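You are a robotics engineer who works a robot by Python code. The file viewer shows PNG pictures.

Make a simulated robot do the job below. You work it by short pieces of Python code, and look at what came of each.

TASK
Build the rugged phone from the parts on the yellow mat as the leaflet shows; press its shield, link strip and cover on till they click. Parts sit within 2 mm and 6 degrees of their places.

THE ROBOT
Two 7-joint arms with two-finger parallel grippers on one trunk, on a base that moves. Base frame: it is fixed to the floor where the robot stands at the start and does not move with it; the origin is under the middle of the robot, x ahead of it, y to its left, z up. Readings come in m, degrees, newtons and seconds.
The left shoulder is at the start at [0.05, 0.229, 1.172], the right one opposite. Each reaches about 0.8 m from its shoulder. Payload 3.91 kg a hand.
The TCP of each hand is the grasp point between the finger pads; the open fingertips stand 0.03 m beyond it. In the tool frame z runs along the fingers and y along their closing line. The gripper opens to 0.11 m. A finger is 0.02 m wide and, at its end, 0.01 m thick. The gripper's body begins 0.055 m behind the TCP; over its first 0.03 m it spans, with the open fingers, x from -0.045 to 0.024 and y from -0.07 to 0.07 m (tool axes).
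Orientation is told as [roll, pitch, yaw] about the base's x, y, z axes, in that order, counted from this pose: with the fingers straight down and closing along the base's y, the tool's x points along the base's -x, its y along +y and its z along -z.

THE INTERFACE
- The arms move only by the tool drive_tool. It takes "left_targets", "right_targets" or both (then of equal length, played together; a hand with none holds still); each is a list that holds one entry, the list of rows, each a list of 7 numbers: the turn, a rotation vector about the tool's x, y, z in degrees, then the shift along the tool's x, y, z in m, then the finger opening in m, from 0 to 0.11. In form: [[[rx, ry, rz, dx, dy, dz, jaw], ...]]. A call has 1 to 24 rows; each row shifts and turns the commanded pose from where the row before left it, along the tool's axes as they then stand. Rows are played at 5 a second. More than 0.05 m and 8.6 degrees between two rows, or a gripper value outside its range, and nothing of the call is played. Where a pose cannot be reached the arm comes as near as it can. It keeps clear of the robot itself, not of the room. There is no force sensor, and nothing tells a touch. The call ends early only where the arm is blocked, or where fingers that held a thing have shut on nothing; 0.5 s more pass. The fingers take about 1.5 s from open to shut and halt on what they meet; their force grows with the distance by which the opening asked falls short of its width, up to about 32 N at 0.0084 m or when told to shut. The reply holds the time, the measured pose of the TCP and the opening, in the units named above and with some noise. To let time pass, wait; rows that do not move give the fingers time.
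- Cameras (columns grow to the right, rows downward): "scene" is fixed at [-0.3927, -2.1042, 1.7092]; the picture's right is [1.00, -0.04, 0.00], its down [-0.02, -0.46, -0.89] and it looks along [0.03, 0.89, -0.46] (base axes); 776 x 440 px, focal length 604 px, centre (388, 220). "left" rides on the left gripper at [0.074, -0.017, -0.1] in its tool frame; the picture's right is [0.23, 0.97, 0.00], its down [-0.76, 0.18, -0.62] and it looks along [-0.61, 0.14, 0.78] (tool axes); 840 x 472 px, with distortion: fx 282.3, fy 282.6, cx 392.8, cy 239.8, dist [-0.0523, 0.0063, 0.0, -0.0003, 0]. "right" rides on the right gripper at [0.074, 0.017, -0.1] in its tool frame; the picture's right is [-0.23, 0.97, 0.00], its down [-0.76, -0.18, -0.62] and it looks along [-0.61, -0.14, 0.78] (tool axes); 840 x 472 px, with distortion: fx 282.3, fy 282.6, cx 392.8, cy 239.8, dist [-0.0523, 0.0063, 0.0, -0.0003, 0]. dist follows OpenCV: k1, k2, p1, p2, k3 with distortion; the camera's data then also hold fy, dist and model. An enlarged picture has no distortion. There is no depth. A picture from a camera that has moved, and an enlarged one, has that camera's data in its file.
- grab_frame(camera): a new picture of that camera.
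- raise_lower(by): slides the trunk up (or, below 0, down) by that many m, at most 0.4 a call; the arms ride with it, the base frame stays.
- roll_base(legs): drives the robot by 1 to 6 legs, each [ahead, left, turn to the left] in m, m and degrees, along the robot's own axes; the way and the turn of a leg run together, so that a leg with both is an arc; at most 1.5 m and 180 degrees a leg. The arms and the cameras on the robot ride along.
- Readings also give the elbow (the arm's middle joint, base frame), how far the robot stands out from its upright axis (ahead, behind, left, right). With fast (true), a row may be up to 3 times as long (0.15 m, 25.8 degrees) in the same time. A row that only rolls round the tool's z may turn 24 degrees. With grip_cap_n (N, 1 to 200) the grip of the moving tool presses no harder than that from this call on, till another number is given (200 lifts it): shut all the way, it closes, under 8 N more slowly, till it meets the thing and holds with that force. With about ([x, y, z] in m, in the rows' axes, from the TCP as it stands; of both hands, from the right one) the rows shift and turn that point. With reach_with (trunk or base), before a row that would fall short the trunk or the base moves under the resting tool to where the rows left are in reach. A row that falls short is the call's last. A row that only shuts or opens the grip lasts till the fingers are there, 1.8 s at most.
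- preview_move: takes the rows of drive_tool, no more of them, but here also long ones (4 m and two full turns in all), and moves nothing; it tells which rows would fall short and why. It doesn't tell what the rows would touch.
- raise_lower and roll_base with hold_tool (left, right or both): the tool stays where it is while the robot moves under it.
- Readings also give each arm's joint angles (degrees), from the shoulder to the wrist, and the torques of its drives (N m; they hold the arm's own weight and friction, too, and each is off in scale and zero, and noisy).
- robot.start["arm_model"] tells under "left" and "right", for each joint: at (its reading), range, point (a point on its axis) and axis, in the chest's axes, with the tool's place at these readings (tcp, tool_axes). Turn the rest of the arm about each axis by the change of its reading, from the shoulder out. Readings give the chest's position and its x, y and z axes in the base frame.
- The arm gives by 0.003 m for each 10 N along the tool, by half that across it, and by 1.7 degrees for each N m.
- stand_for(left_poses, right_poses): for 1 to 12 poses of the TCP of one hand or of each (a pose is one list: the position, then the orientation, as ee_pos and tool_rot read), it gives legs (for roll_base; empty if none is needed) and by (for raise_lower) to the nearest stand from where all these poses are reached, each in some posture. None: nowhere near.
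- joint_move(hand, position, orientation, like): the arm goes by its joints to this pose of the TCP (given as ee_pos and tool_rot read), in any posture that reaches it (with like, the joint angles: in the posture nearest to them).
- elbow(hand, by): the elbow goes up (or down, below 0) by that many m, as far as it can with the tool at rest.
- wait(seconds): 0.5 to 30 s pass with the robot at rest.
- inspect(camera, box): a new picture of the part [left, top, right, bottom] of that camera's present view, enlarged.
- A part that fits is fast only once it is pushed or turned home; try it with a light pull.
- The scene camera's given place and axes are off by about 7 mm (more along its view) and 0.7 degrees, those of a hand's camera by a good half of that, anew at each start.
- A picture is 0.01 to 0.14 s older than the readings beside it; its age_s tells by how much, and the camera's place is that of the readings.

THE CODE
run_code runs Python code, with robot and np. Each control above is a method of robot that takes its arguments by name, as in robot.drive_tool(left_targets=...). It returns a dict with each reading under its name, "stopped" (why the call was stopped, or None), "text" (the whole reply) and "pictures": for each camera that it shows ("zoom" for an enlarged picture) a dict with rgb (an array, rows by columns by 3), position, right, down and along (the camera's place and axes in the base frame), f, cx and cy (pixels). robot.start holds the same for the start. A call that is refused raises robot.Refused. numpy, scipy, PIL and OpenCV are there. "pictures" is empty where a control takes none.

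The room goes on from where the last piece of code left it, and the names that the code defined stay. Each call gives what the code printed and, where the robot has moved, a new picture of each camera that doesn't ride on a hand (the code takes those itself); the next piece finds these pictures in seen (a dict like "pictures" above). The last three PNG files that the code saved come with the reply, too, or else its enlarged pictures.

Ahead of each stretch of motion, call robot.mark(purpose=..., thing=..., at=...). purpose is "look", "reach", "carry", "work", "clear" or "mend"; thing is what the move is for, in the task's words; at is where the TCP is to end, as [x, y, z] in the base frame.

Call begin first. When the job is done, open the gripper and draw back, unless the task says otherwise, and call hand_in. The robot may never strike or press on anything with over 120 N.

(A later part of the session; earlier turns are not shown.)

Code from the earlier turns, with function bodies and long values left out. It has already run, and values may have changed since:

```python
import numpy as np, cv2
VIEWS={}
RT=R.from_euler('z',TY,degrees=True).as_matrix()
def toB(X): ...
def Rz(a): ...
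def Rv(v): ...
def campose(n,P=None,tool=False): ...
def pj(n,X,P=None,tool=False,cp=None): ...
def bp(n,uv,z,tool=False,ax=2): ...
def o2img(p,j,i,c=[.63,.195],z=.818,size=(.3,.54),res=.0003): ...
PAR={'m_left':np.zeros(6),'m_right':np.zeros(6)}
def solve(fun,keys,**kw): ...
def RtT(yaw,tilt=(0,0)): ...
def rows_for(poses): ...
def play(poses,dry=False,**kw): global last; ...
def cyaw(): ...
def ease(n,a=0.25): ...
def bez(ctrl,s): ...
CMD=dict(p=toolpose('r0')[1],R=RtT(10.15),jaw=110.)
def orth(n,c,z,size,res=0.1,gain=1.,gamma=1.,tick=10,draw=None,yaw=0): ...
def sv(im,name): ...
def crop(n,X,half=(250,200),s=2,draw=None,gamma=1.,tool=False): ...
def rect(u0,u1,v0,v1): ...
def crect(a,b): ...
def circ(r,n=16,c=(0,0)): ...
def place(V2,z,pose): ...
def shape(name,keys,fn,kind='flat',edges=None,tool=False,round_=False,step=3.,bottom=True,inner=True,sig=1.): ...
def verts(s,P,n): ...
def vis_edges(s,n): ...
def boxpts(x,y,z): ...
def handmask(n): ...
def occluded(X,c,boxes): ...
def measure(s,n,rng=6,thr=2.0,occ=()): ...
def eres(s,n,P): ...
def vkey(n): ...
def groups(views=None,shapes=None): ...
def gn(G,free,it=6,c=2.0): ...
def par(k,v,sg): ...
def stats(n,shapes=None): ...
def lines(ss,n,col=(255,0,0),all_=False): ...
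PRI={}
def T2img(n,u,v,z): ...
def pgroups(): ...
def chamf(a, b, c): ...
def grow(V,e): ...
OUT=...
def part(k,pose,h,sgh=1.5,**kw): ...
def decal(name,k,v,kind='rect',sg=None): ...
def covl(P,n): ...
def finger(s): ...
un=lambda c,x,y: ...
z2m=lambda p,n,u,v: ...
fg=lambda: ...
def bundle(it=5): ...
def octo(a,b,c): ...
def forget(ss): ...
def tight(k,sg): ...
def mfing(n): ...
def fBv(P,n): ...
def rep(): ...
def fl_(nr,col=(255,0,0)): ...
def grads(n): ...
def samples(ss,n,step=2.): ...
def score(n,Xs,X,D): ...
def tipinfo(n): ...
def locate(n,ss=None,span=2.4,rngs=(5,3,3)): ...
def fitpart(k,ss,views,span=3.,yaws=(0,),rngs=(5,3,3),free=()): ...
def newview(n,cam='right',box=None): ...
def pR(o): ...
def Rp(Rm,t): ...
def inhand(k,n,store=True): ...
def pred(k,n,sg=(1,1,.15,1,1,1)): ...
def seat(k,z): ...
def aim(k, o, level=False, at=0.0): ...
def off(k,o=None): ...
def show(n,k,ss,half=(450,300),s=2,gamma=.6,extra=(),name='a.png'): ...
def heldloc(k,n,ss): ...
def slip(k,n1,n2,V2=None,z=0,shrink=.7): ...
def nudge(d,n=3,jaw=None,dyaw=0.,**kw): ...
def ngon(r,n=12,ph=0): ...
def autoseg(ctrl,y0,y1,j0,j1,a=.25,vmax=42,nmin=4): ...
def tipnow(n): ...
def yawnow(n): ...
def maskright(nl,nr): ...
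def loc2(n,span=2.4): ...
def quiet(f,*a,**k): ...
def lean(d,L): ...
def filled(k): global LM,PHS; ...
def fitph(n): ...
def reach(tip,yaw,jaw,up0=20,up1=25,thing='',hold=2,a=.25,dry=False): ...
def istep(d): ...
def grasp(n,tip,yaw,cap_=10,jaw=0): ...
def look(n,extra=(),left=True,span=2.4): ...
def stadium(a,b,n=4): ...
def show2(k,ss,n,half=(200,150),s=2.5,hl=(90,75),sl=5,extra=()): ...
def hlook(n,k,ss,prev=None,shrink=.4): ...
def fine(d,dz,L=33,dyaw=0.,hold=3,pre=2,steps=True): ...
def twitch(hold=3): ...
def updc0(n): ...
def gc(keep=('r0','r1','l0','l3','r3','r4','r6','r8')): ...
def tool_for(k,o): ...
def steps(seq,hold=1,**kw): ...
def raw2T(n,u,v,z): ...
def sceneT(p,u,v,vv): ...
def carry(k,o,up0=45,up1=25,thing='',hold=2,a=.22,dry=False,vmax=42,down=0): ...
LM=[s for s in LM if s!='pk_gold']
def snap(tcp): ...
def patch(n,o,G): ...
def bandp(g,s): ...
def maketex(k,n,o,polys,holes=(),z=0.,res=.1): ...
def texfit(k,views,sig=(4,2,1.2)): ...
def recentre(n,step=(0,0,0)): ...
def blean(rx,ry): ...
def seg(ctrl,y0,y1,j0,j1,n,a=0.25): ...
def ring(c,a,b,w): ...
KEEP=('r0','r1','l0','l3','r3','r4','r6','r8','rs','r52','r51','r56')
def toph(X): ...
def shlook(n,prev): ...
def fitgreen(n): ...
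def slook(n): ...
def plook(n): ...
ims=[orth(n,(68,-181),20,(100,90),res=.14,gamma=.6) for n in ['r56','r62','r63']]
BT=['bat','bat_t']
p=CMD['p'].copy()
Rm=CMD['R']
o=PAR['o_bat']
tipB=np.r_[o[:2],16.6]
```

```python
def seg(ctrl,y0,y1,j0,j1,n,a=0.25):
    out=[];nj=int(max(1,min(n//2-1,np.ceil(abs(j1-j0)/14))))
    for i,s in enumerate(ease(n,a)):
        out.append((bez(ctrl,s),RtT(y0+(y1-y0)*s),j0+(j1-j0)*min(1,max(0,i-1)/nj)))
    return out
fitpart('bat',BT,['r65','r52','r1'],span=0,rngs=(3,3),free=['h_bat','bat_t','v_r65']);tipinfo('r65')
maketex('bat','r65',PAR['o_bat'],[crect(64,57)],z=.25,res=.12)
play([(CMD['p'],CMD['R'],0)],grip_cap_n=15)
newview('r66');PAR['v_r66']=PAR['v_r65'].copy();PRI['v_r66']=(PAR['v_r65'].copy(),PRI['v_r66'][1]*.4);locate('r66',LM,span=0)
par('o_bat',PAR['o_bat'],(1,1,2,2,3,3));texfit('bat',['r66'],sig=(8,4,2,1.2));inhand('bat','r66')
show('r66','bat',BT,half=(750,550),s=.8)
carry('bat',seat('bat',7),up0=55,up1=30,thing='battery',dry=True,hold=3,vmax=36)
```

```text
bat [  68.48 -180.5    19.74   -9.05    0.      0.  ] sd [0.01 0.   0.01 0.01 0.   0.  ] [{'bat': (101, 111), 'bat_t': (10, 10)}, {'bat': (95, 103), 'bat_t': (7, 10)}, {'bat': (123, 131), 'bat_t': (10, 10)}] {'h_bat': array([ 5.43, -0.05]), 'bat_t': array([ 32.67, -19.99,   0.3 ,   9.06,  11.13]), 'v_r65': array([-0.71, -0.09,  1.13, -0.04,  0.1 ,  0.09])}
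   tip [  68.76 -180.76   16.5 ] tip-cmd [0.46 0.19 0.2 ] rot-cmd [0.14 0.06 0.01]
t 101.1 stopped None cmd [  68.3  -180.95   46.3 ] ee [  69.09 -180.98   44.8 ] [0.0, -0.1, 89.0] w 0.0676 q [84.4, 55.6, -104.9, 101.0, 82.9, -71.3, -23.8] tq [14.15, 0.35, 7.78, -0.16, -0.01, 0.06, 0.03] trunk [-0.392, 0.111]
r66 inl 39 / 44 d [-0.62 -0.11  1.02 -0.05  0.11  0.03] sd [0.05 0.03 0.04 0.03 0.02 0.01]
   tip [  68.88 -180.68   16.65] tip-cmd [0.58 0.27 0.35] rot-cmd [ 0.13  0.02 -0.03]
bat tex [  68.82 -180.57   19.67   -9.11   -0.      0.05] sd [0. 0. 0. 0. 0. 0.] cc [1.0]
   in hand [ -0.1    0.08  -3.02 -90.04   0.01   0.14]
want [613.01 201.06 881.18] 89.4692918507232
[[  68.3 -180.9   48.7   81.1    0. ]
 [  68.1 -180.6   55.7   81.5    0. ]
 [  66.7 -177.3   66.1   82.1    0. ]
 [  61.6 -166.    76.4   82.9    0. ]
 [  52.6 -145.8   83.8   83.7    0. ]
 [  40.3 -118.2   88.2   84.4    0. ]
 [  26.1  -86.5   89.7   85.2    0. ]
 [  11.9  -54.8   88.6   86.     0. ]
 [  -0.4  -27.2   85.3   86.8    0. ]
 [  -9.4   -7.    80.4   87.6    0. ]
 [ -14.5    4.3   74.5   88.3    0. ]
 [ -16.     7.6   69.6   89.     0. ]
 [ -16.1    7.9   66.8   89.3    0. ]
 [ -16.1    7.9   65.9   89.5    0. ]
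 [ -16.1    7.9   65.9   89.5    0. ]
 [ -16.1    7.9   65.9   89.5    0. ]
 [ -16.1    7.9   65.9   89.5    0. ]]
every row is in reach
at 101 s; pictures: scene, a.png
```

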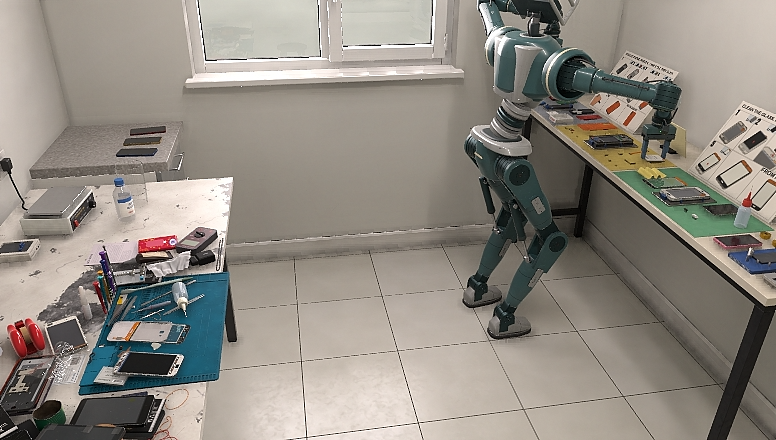

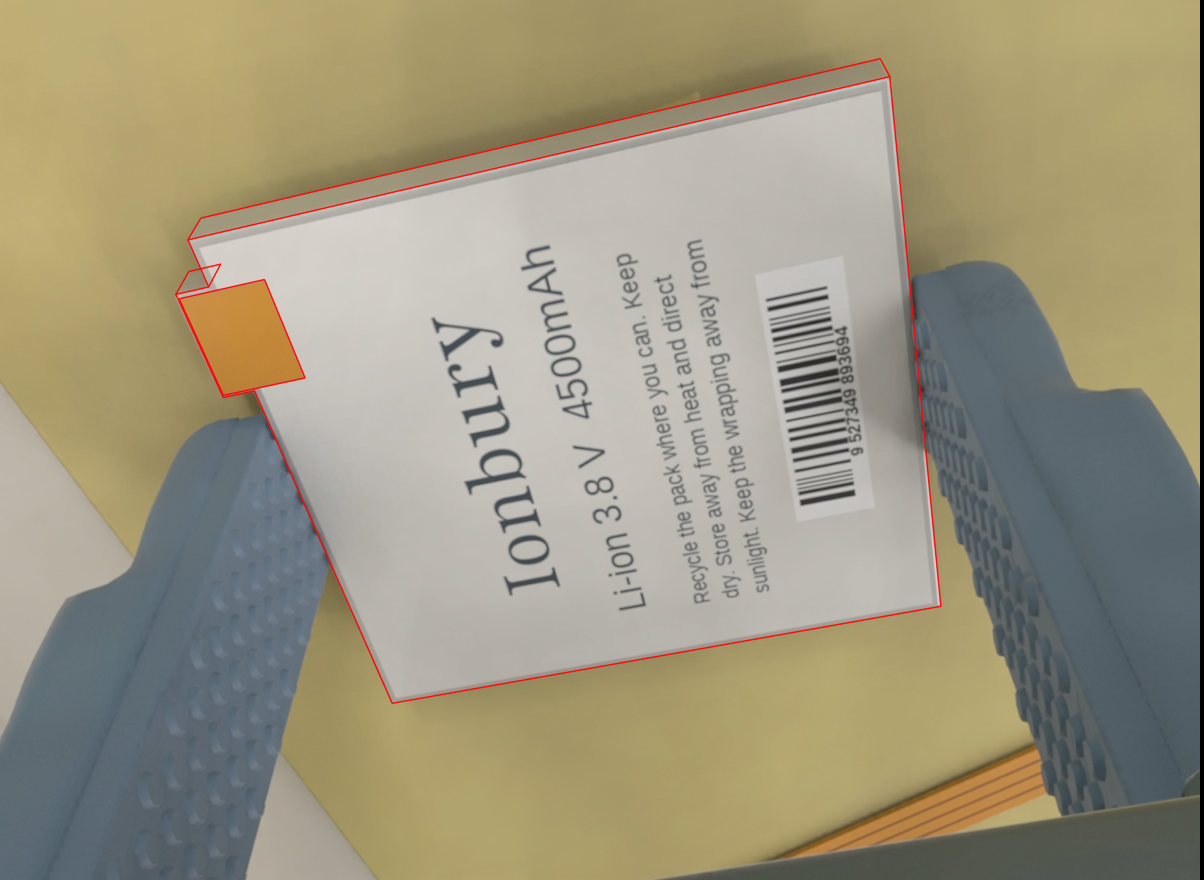

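```python
carry('bat',seat('bat',7),up0=55,up1=30,thing='battery',hold=3,vmax=36)
def tlook(n,k,prev=None,sg=(1,1,1,1,2,2.)):
    hlook(n,k,[k],prev=prev);PRI['o_'+k]=(PAR['o_'+k].copy(),np.array(sg,float));texfit(k,[n],sig=(8,4,2,1.2));off(k);inhand(k,n)
tlook('r67','bat')
show('r67','bat',BT,half=(750,550),s=1.1,extra=['pk_bat'])
```

```text
want [613.01 201.06 881.18] 89.4692918507232
t 104.6 stopped None cmd [-16.14   7.94  65.88] ee [-17.66   9.45  65.8 ] [-0.2, -0.1, 97.2] w 0.0673 q [86.4, 28.6, -104.3, 107.8, 81.8, -75.9, 1.5] tq [15.25, -1.18, 7.98, -0.11, 0.03, -0.02, -0.01] trunk [-0.392, 0.111]
   ph [-6.01  8.32 32.2  -0.59]
r67 inl 217 / 220 d [ 0.15 -0.97  0.31  0.02  0.12 -0.  ] sd [0.01 0.01 0.01 0.01 0.01 0.  ]
   tip [-15.75   9.01  36.86] tip-cmd [0.39 1.07 0.98] rot-cmd [-0.    0.01 -0.17]
   base [613.16 201.73 881.86] cmd [612.91 200.61 880.88] act-aim [0.16 0.73 0.86]
   bottom centre - seat [0.17 0.65 2.25] top [0.17 0.66 7.68] yaw -0.15 tilt [-0.14  0.03]
bat tex [-15.82   9.12  39.88  -0.73  -0.15   0.03] sd [0. 0. 0. 0. 0. 0.] cc [1.0]
   bottom centre - seat [0.17 0.65 2.24] top [0.17 0.66 7.68] yaw -0.15 tilt [-0.15  0.03]
   in hand [ -0.11   0.08  -3.02 -90.04   0.02   0.14]
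at 105 s; pictures: scene, a.png
```

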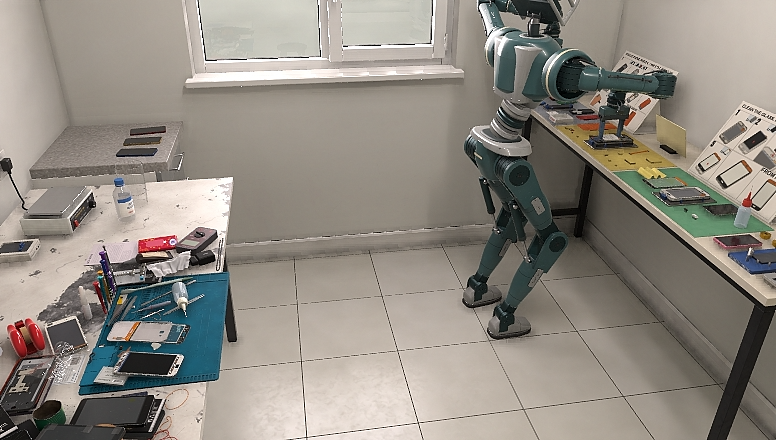

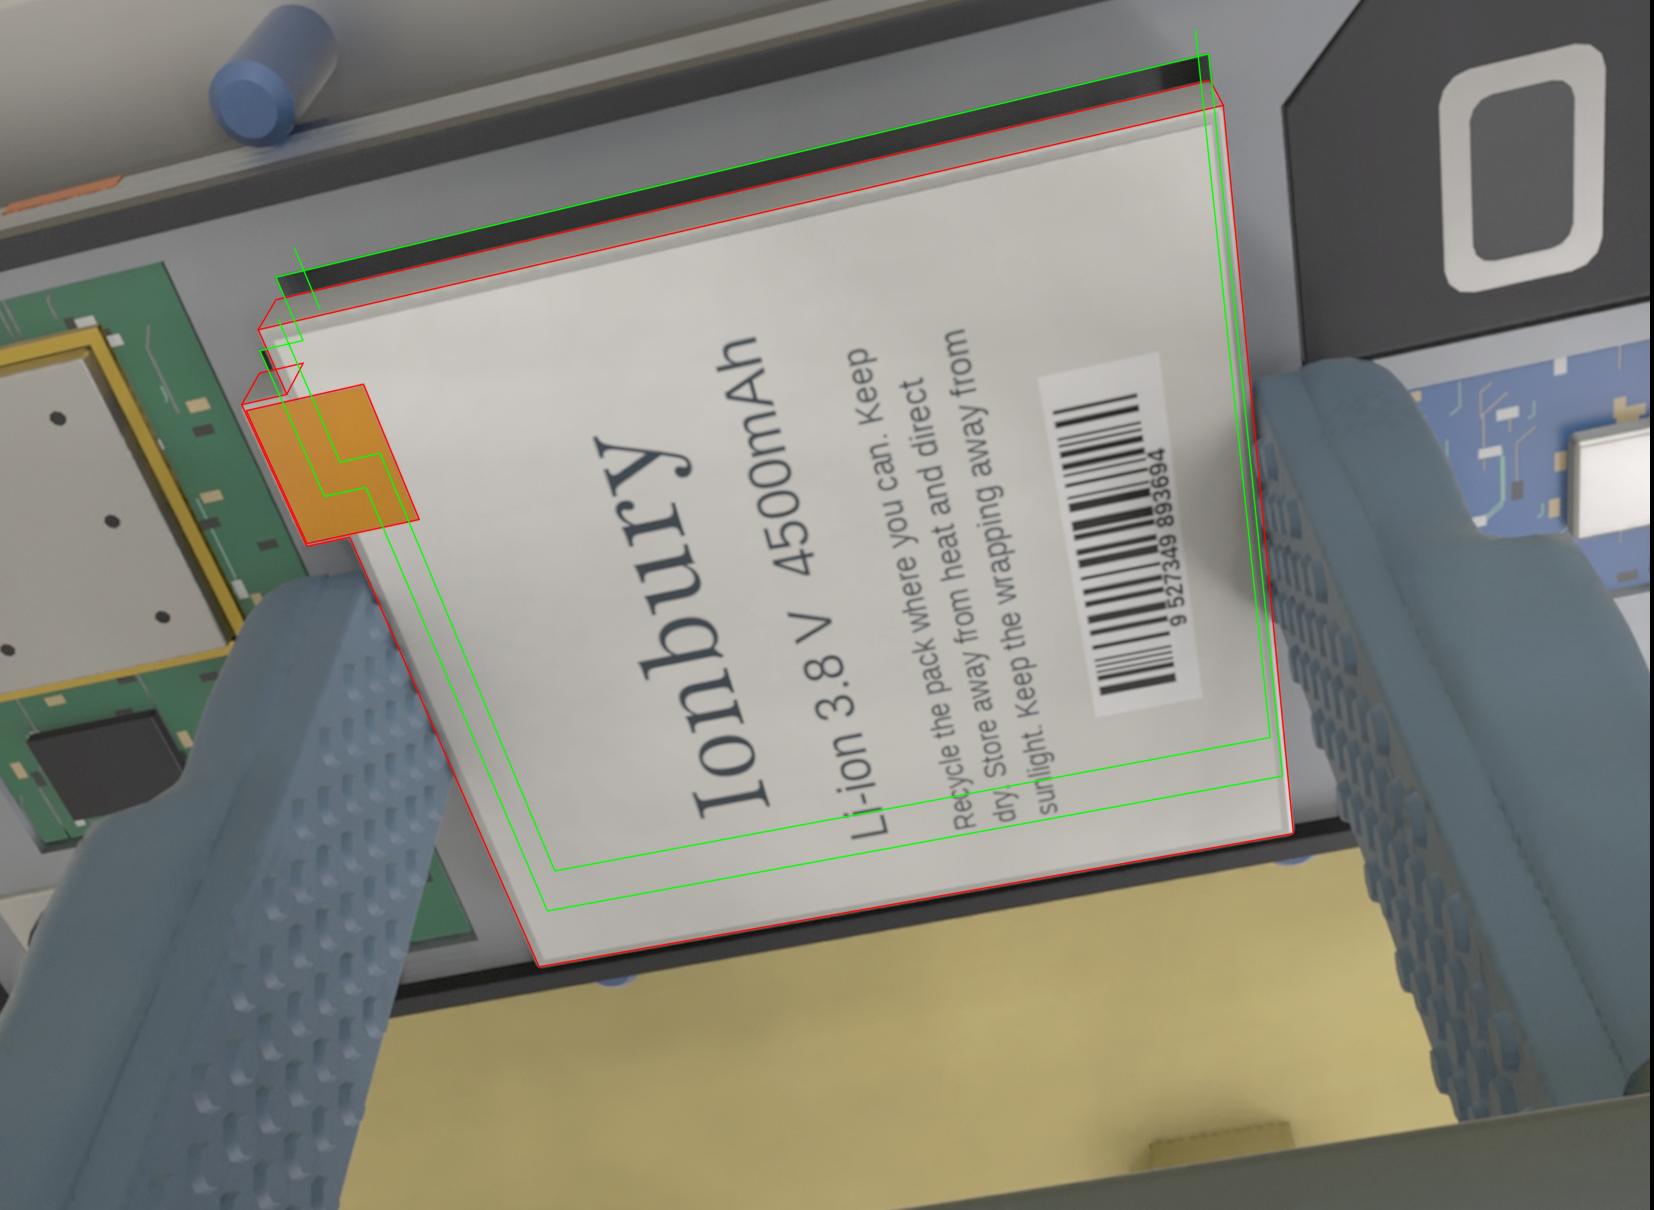

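```python
def stepsR(seq,dyaw=0,hold=2,**kw):
    p=CMD['p'].copy();ps=[];Rm=Rz(dyaw)@CMD['R']
    for d in seq: p=p+np.array(d,float)@RT;ps.append((p,Rm,CMD['jaw']))
    return play(ps+ps[-1:]*hold,**kw)
stepsR([(0,0,-2.4),(0,-.6,-1.0)],dyaw=.15)
tlook('r68','bat')
sv([crop('r68',PAR['o_bat'][:3],(750,550),1,gamma=.6)],'a.png')
```

```text
t 105.5 stopped None cmd [-16.22   7.34  62.48] ee [-17.22   8.28  61.7 ] [-0.1, -0.1, 97.2] w 0.0673 q [86.0, 28.7, -104.5, 107.7, 81.3, -75.5, 1.4] tq [16.11, -0.9, 7.97, -0.09, 0.06, -0.07, 0.0] trunk [-0.392, 0.111]
   ph [-6.01  8.3  32.2  -0.61]
r68 inl 208 / 211 d [0.92 0.14 0.85 0.1  0.04 0.08] sd [0.01 0.01 0.01 0.01 0.01 0.  ]
   tip [-16.01   8.1   32.94] tip-cmd [0.21 0.76 0.45] rot-cmd [-0.    0.03 -0.29]
   base [613.03 200.8  877.94] cmd [612.91 200.01 877.48] act-aim [ 0.03  0.8  -0.06]
   bottom centre - seat [-0.1  -0.23 -1.68] top [-0.09 -0.22  3.75] yaw -0.1 tilt [-0.15  0.05]
bat tex [-16.09   8.21  35.96  -0.71  -0.14   0.05] sd [0. 0. 0. 0. 0. 0.] cc [1.0]
   bottom centre - seat [-0.1  -0.24 -1.68] top [-0.09 -0.22  3.75] yaw -0.1 tilt [-0.14  0.05]
   in hand [ -0.11   0.08  -3.02 -90.03   0.02   0.14]
at 106 s; pictures: scene, a.png
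```

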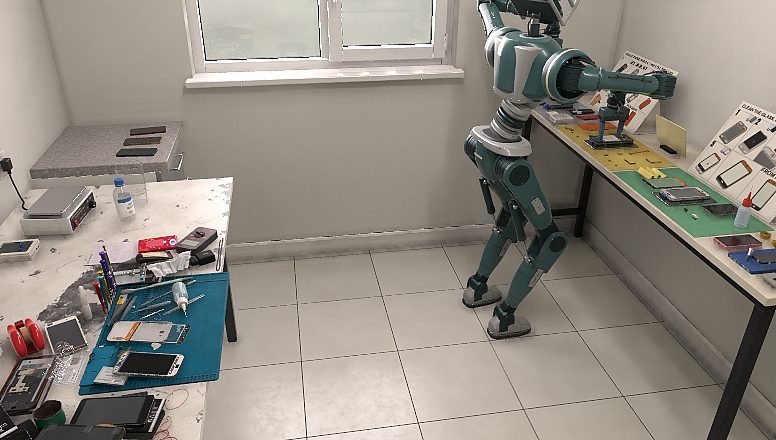

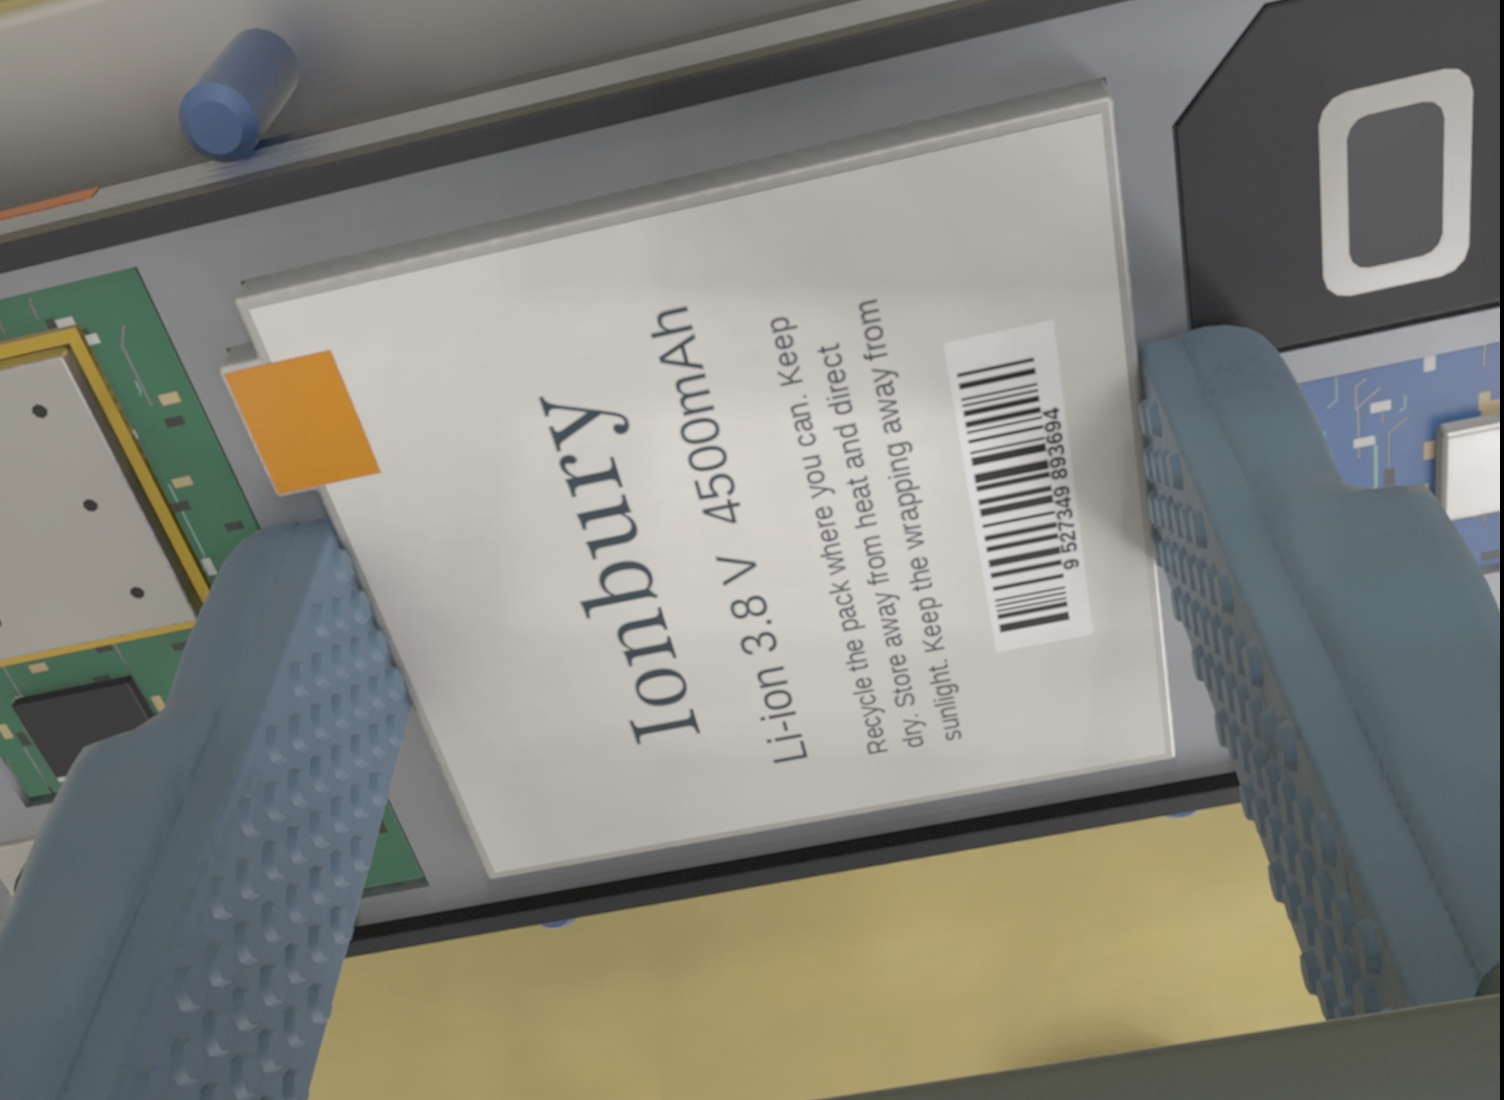

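```python
robot.mark(purpose='clear',thing='battery',at=list(toB(CMD['p'])))
play([(CMD['p'],CMD['R'],72)]*2)
def flook(n,k,z,sg=(1,1,1,2,3,3)):
    newview(n);quiet(locate,n,LM);fitph(n);locate(n,LM,span=0,rngs=(3,))
    par('o_'+k,seat(k,z),sg);texfit(k,[n],sig=(8,4,2,1.2));off(k)
flook('r69','bat',-.5)
sv([crop('r69',PAR['o_bat'][:3],(750,550),1,gamma=.6)],'a.png')
print([n for n in VIEWS if 'rgb' in VIEWS[n]])
sv([orth(n,(63,-95),8.5,(120,50),res=.11,gamma=.6,yaw=0) for n in ['r0','r1','r56','r64']],'b.png')
```

```text
t 106.9 stopped None cmd [-16.22   7.34  62.48] ee [-17.38   7.8   61.8 ] [-0.1, -0.1, 97.2] w 0.0724 q [86.0, 28.8, -104.5, 107.8, 81.3, -75.5, 1.4] tq [15.45, -0.41, 7.77, -0.08, 0.05, -0.01, -0.02] trunk [-0.392, 0.111]
   ph [-5.67  8.23 32.2  -0.64]
r69 inl 272 / 346 d [1.02 0.13 0.92 0.13 0.05 0.08] sd [0.01 0.01 0.01 0.01 0.01 0.  ]
   tip [-16.05   7.63  33.11] tip-cmd [0.17 0.29 0.62] rot-cmd [ 0.03  0.05 -0.29]
bat tex [-15.76   8.19  31.64  -0.72   0.06   0.07] sd [0. 0. 0. 0. 0. 0.] cc [1.0]
   bottom centre - seat [-0.1  -0.18 -5.99] top [-0.1  -0.18 -0.56] yaw -0.08 tilt [0.06 0.07]
['r0', 'l0', 'rs', 'r1', 'r3', 'l3', 'r4', 'r6', 'r8', 'r51', 'r52', 'r56', 'r58', 'r59', 'r60', 'l60', 'r61', 'r62', 'r63', 'l63', 'r64', 'r65', 'r66', 'r67', 'r68', 'r69']
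at 107 s; pictures: scene, a.png, b.png
```

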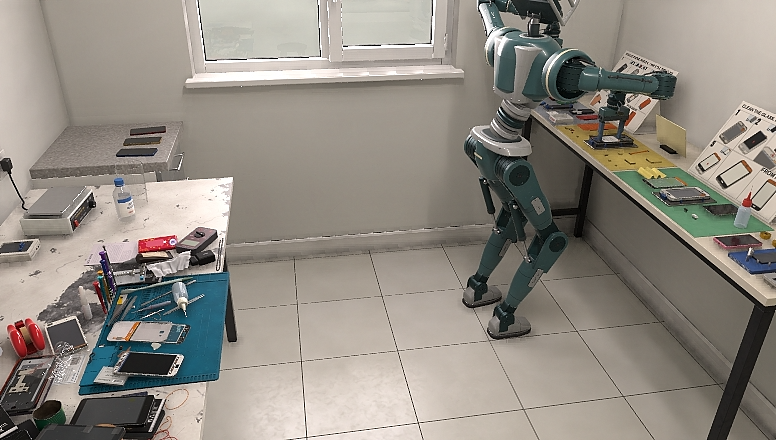

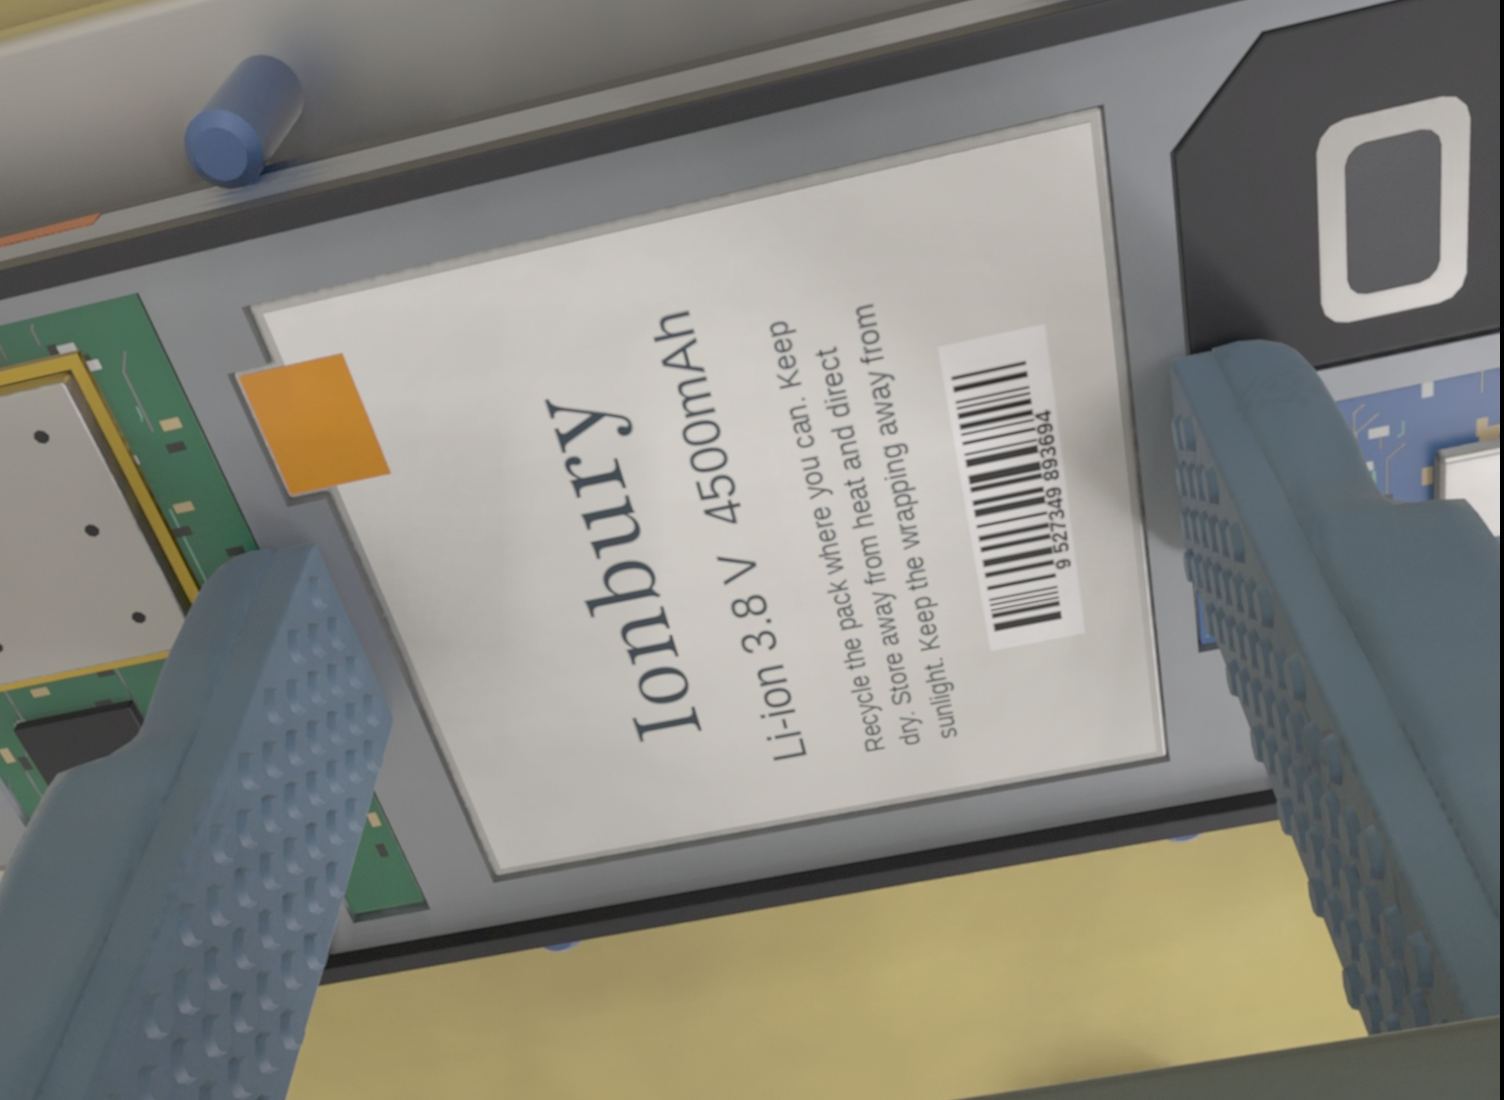

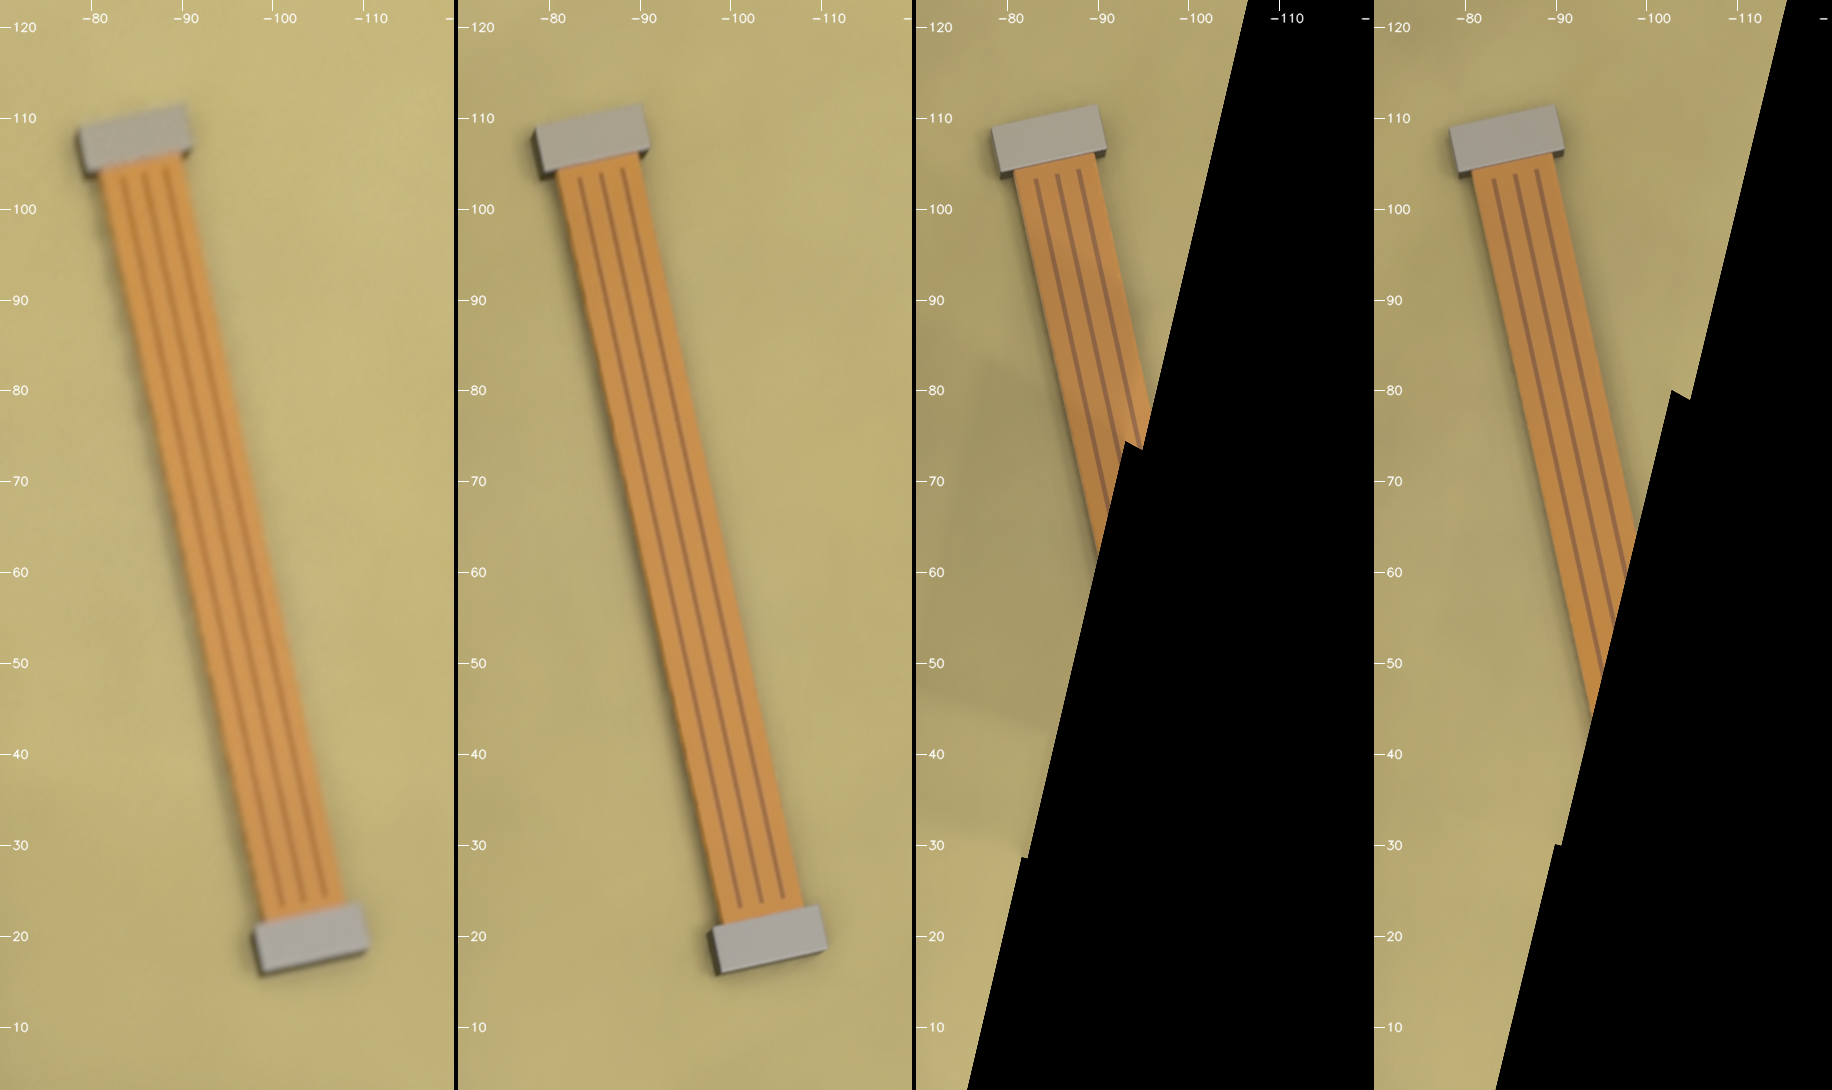

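```python
filled('bat');PAR['ph'][:]=[-6.01,8.3,32.2,-.61];forget(['pk_bat']);fitph('r69');locate('r69',LM,span=0,rngs=(3,));par('o_bat',seat('bat',-.5),(1,1,1,2,3,3));texfit('bat',['r69']);off('bat')
OUT['lnk']=crect(85,9);part('lnk',(63.3,-94.3,8.9,12.3),.7,.3,edges=[0,2])
par('lnk_c',[45,5,12,.4,-1.7],[.3,.3,.3,.4,.4]);LK=['lnk']
for i in(-1,1):
    nm='lnk_c%d'%(i+1);LK.append(nm)
    shape(nm,['lnk_c','o_lnk'],lambda P,n,i=i:tuple(place(crect(*P['lnk_c'][1:3])+[i*P['lnk_c'][0],0],z,P['o_lnk']) for z in P['lnk_c'][3:5]),'solid',step=2.)
fitpart('lnk',LK,['r1','r0','r56','r64','r65','r52'],span=1,yaws=(-.4,0,.4),rngs=(5,3,3),free=['h_lnk','lnk_c'])
o=PAR['o_lnk']
sv([crop(n,o[:3]+Rz(o[3])@[d,0,0],(120,120),4,gamma=.6,draw=lines(LK,n) if dr else None) for n,d,dr in(('r52',-42,0),('r52',-42,1))],'a.png')
sv([crop(n,o[:3]+Rz(o[3])@[d,0,0],(120,120),4,gamma=.6,draw=lines(LK,n) if dr else None) for n,d,dr in(('r56',42,0),('r56',42,1))],'b.png')
reach(np.r_[o[:2],8.6],o[3],20,up0=40,up1=45,thing='link strip',hold=3,dry=True)
```

```text
ph [-5.67  8.24 32.2  -0.64]
r69 inl 278 / 288 d [1.01 0.14 0.92 0.12 0.05 0.07] sd [0.01 0.01 0.01 0.01 0.01 0.  ]
   tip [-16.06   7.63  33.1 ] tip-cmd [0.16 0.29 0.62] rot-cmd [ 0.02  0.04 -0.29]
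bat tex [-15.76   8.19  31.64  -0.72   0.05   0.06] sd [0. 0. 0. 0. 0. 0.] cc [1.0]
   bottom centre - seat [-0.11 -0.18 -5.99] top [-0.1  -0.19 -0.56] yaw -0.08 tilt [0.05 0.06]
lnk [ 63.51 -94.26   8.98  12.47   0.     0.  ] sd [0.02 0.01 0.03 0.01 0.   0.  ] [{'lnk': (27, 27), 'lnk_c0': (8, 8), 'lnk_c2': (6, 6)}, {'lnk': (54, 54), 'lnk_c0': (6, 6), 'lnk_c2': (6, 6)}, {'lnk': (8, 8), 'lnk_c2': (13, 16)}, {'lnk': (32, 32), 'lnk_c2': (13, 16)}, {}, {}] {'h_lnk': array([0.7 , 0.04]), 'lnk_c': array([44.98,  4.98, 11.89,  0.3 , -1.58])}
[[-16.1   7.2  64.9  88.4  72. ]
 [-14.5   5.1  71.2  84.8  72. ]
 [ -8.3  -2.8  78.6  78.7  59. ]
 [  3.8 -18.4  83.4  70.8  46. ]
 [ 18.  -36.6  83.8  62.9  33. ]
 [ 32.1 -54.6  80.8  55.   20. ]
 [ 44.3 -70.2  75.4  47.1  20. ]
 [ 53.5 -82.1  68.2  39.2  20. ]
 [ 59.6 -89.8  59.9  31.3  20. ]
 [ 62.5 -93.7  51.   23.4  20. ]
 [ 63.3 -94.6  44.   17.3  20. ]
 [ 63.3 -94.7  39.7  13.7  20. ]
 [ 63.3 -94.7  38.3  12.5  20. ]
 [ 63.3 -94.7  38.3  12.5  20. ]
 [ 63.3 -94.7  38.3  12.5  20. ]
 [ 63.3 -94.7  38.3  12.5  20. ]]
every row is in reach
at 107 s; pictures: scene, a.png, b.png
```

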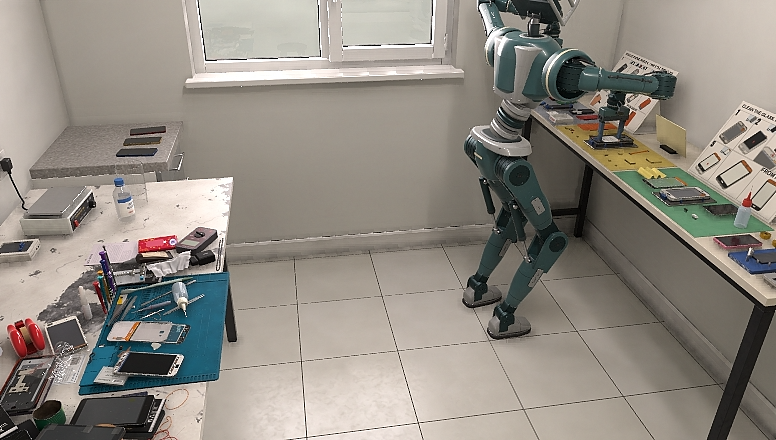

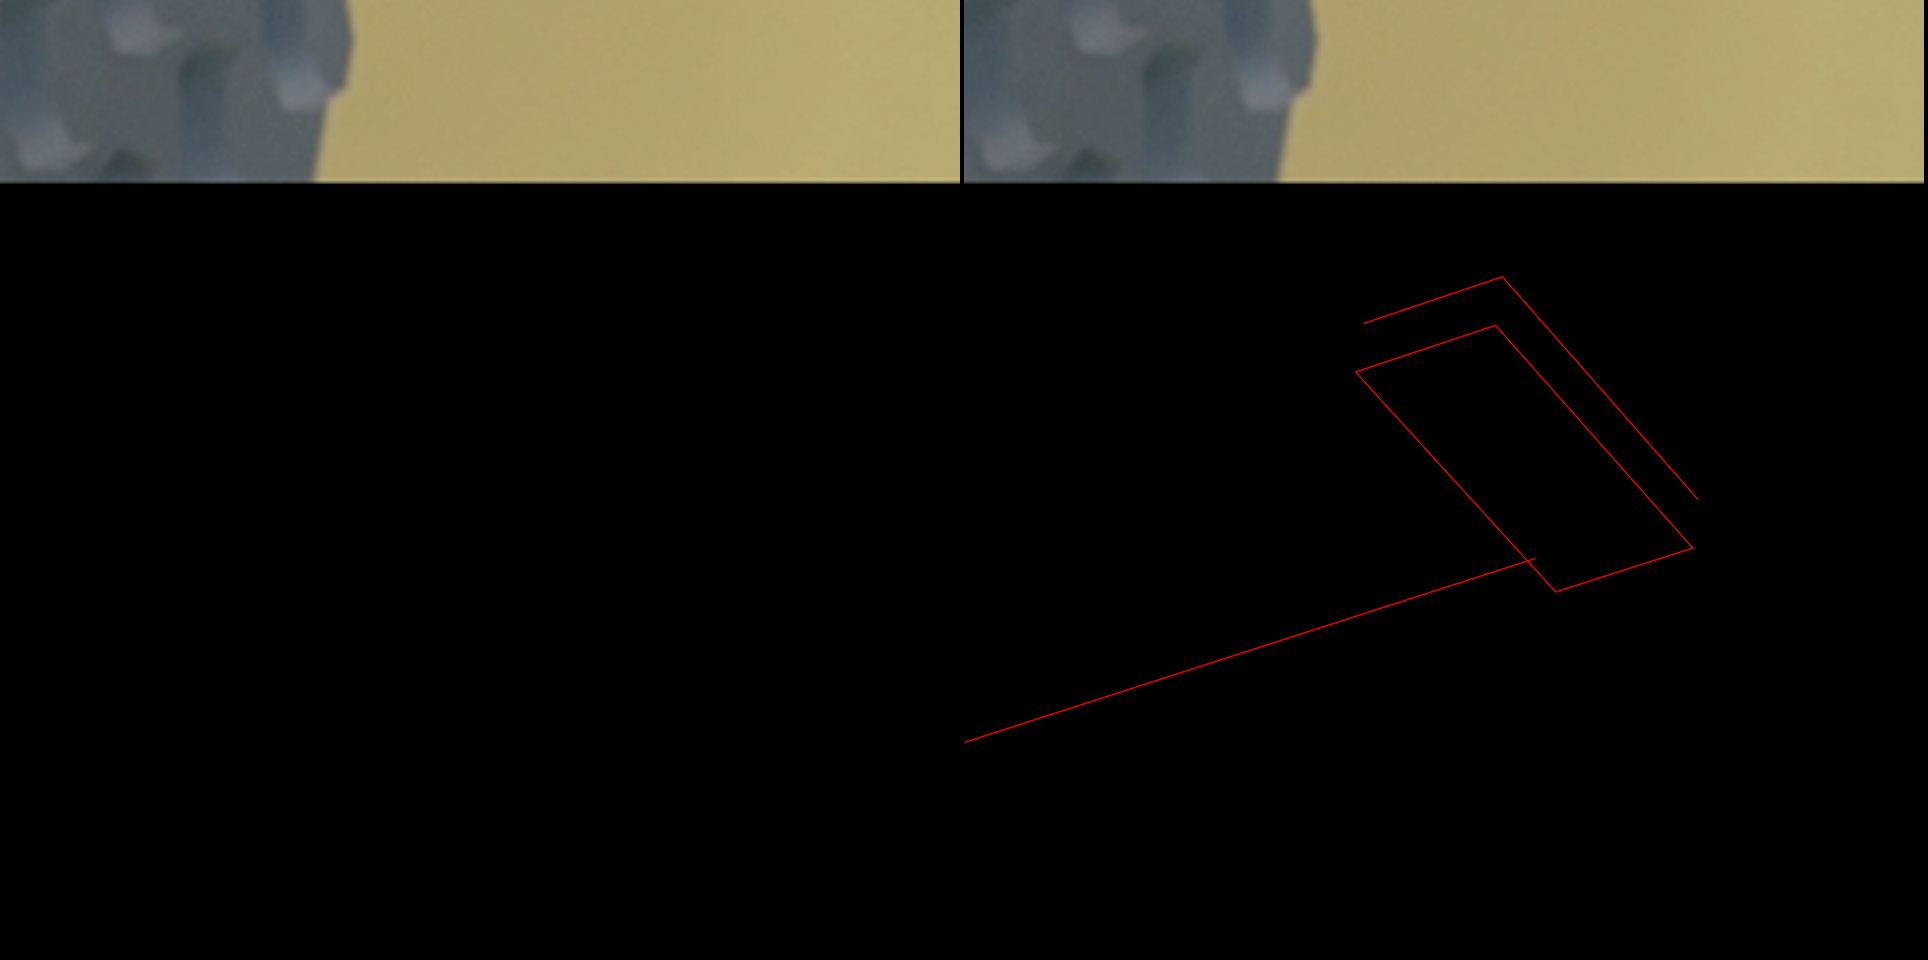

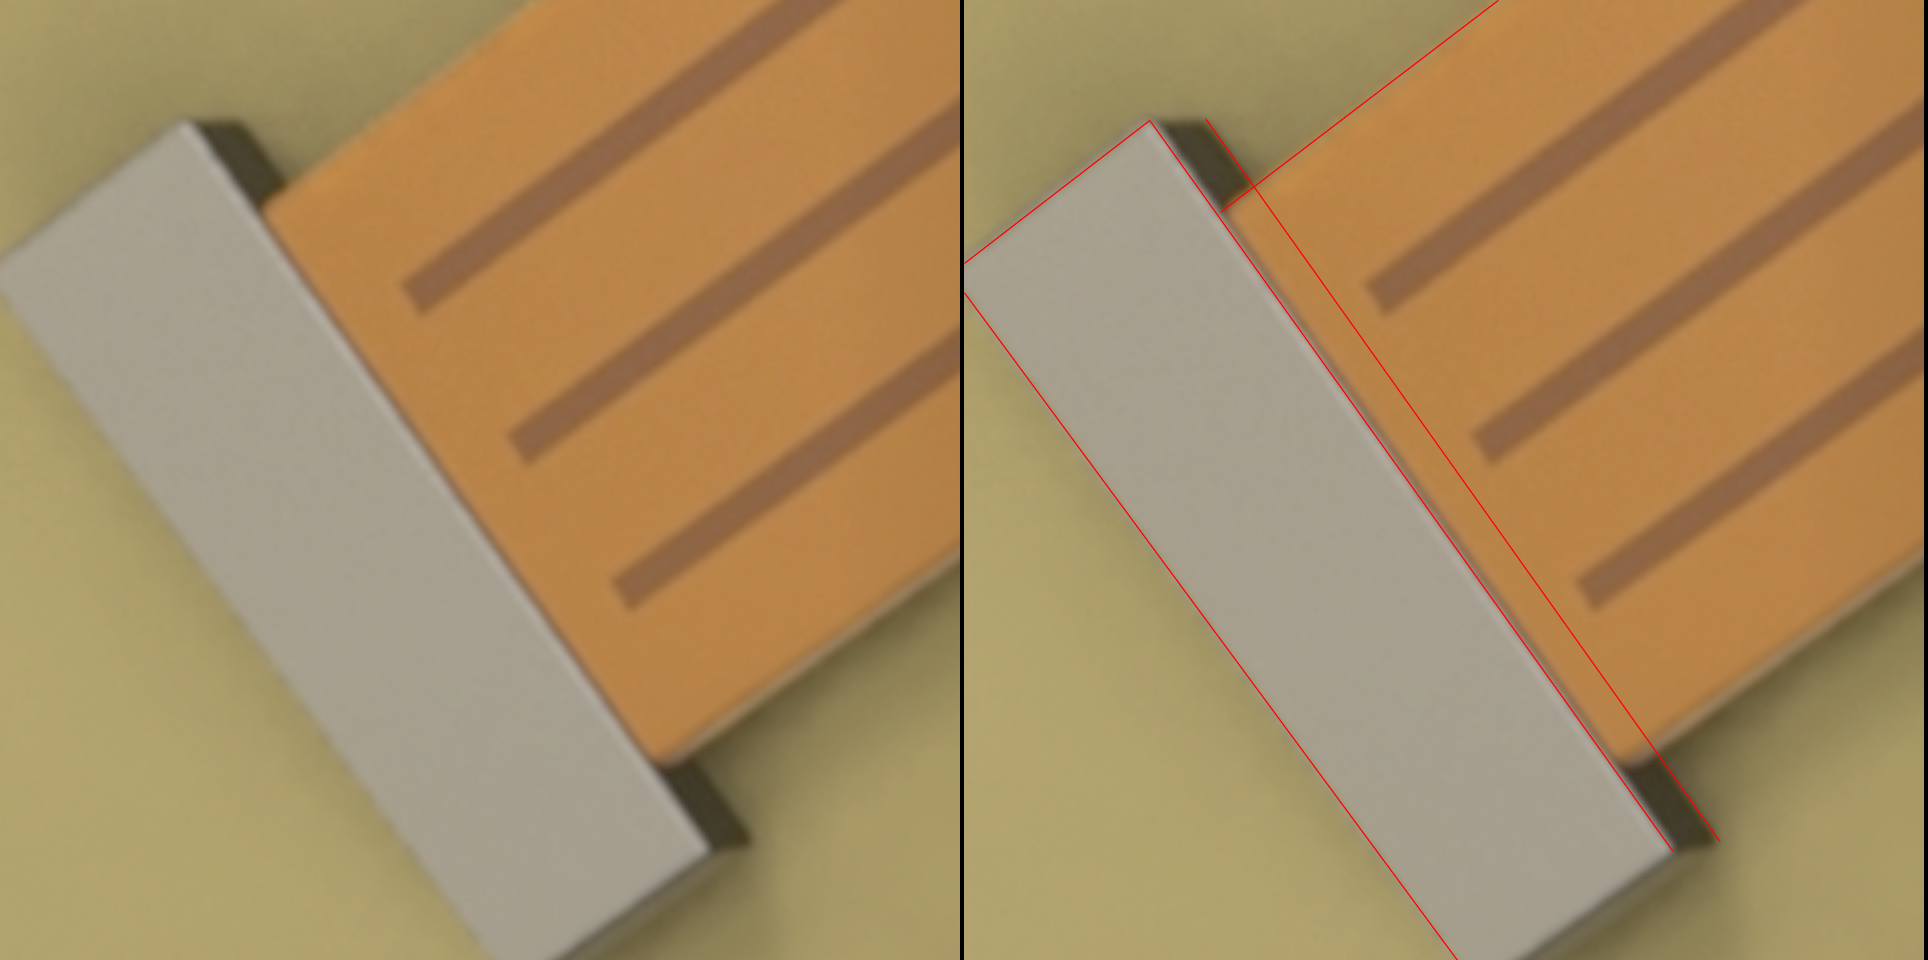

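```python
reach(np.r_[o[:2],7.6],o[3],20,up0=45,up1=45,thing='link strip',hold=3)
gc(KEEP+('r64','r69'));newview('r70');locate('r70',LM+LK);print(yawnow('r70'),(tipnow('r70')-o[:3])@Rz(o[3]))
sv([crop('r70',o[:3],(500,650),1.2,gamma=.6,draw=lines(LK,'r70'))],'a.png')
```

```text
t 110.2 stopped None cmd [ 63.35 -94.69  37.3 ] ee [ 63.4  -92.83  38.4 ] [0.0, -0.2, 20.3] w 0.02 q [82.1, 42.6, -103.0, 98.5, 81.0, -72.6, 56.0] tq [15.17, -0.46, 7.76, -0.1, 0.07, -0.02, -0.04] trunk [-0.392, 0.111]
r70 inl 217 / 232 d [-0.17  0.01 -0.03 -0.05  0.04  0.12] sd [0.01 0.01 0.01 0.01 0.01 0.01]
   tip [ 63.81 -93.09   8.5 ] tip-cmd [0.47 1.61 1.2 ] rot-cmd [ 0.13 -0.24 -0.3 ]
12.1668654437614 [ 0.55  1.08 -0.48]
at 110 s; pictures: scene, a.png
```

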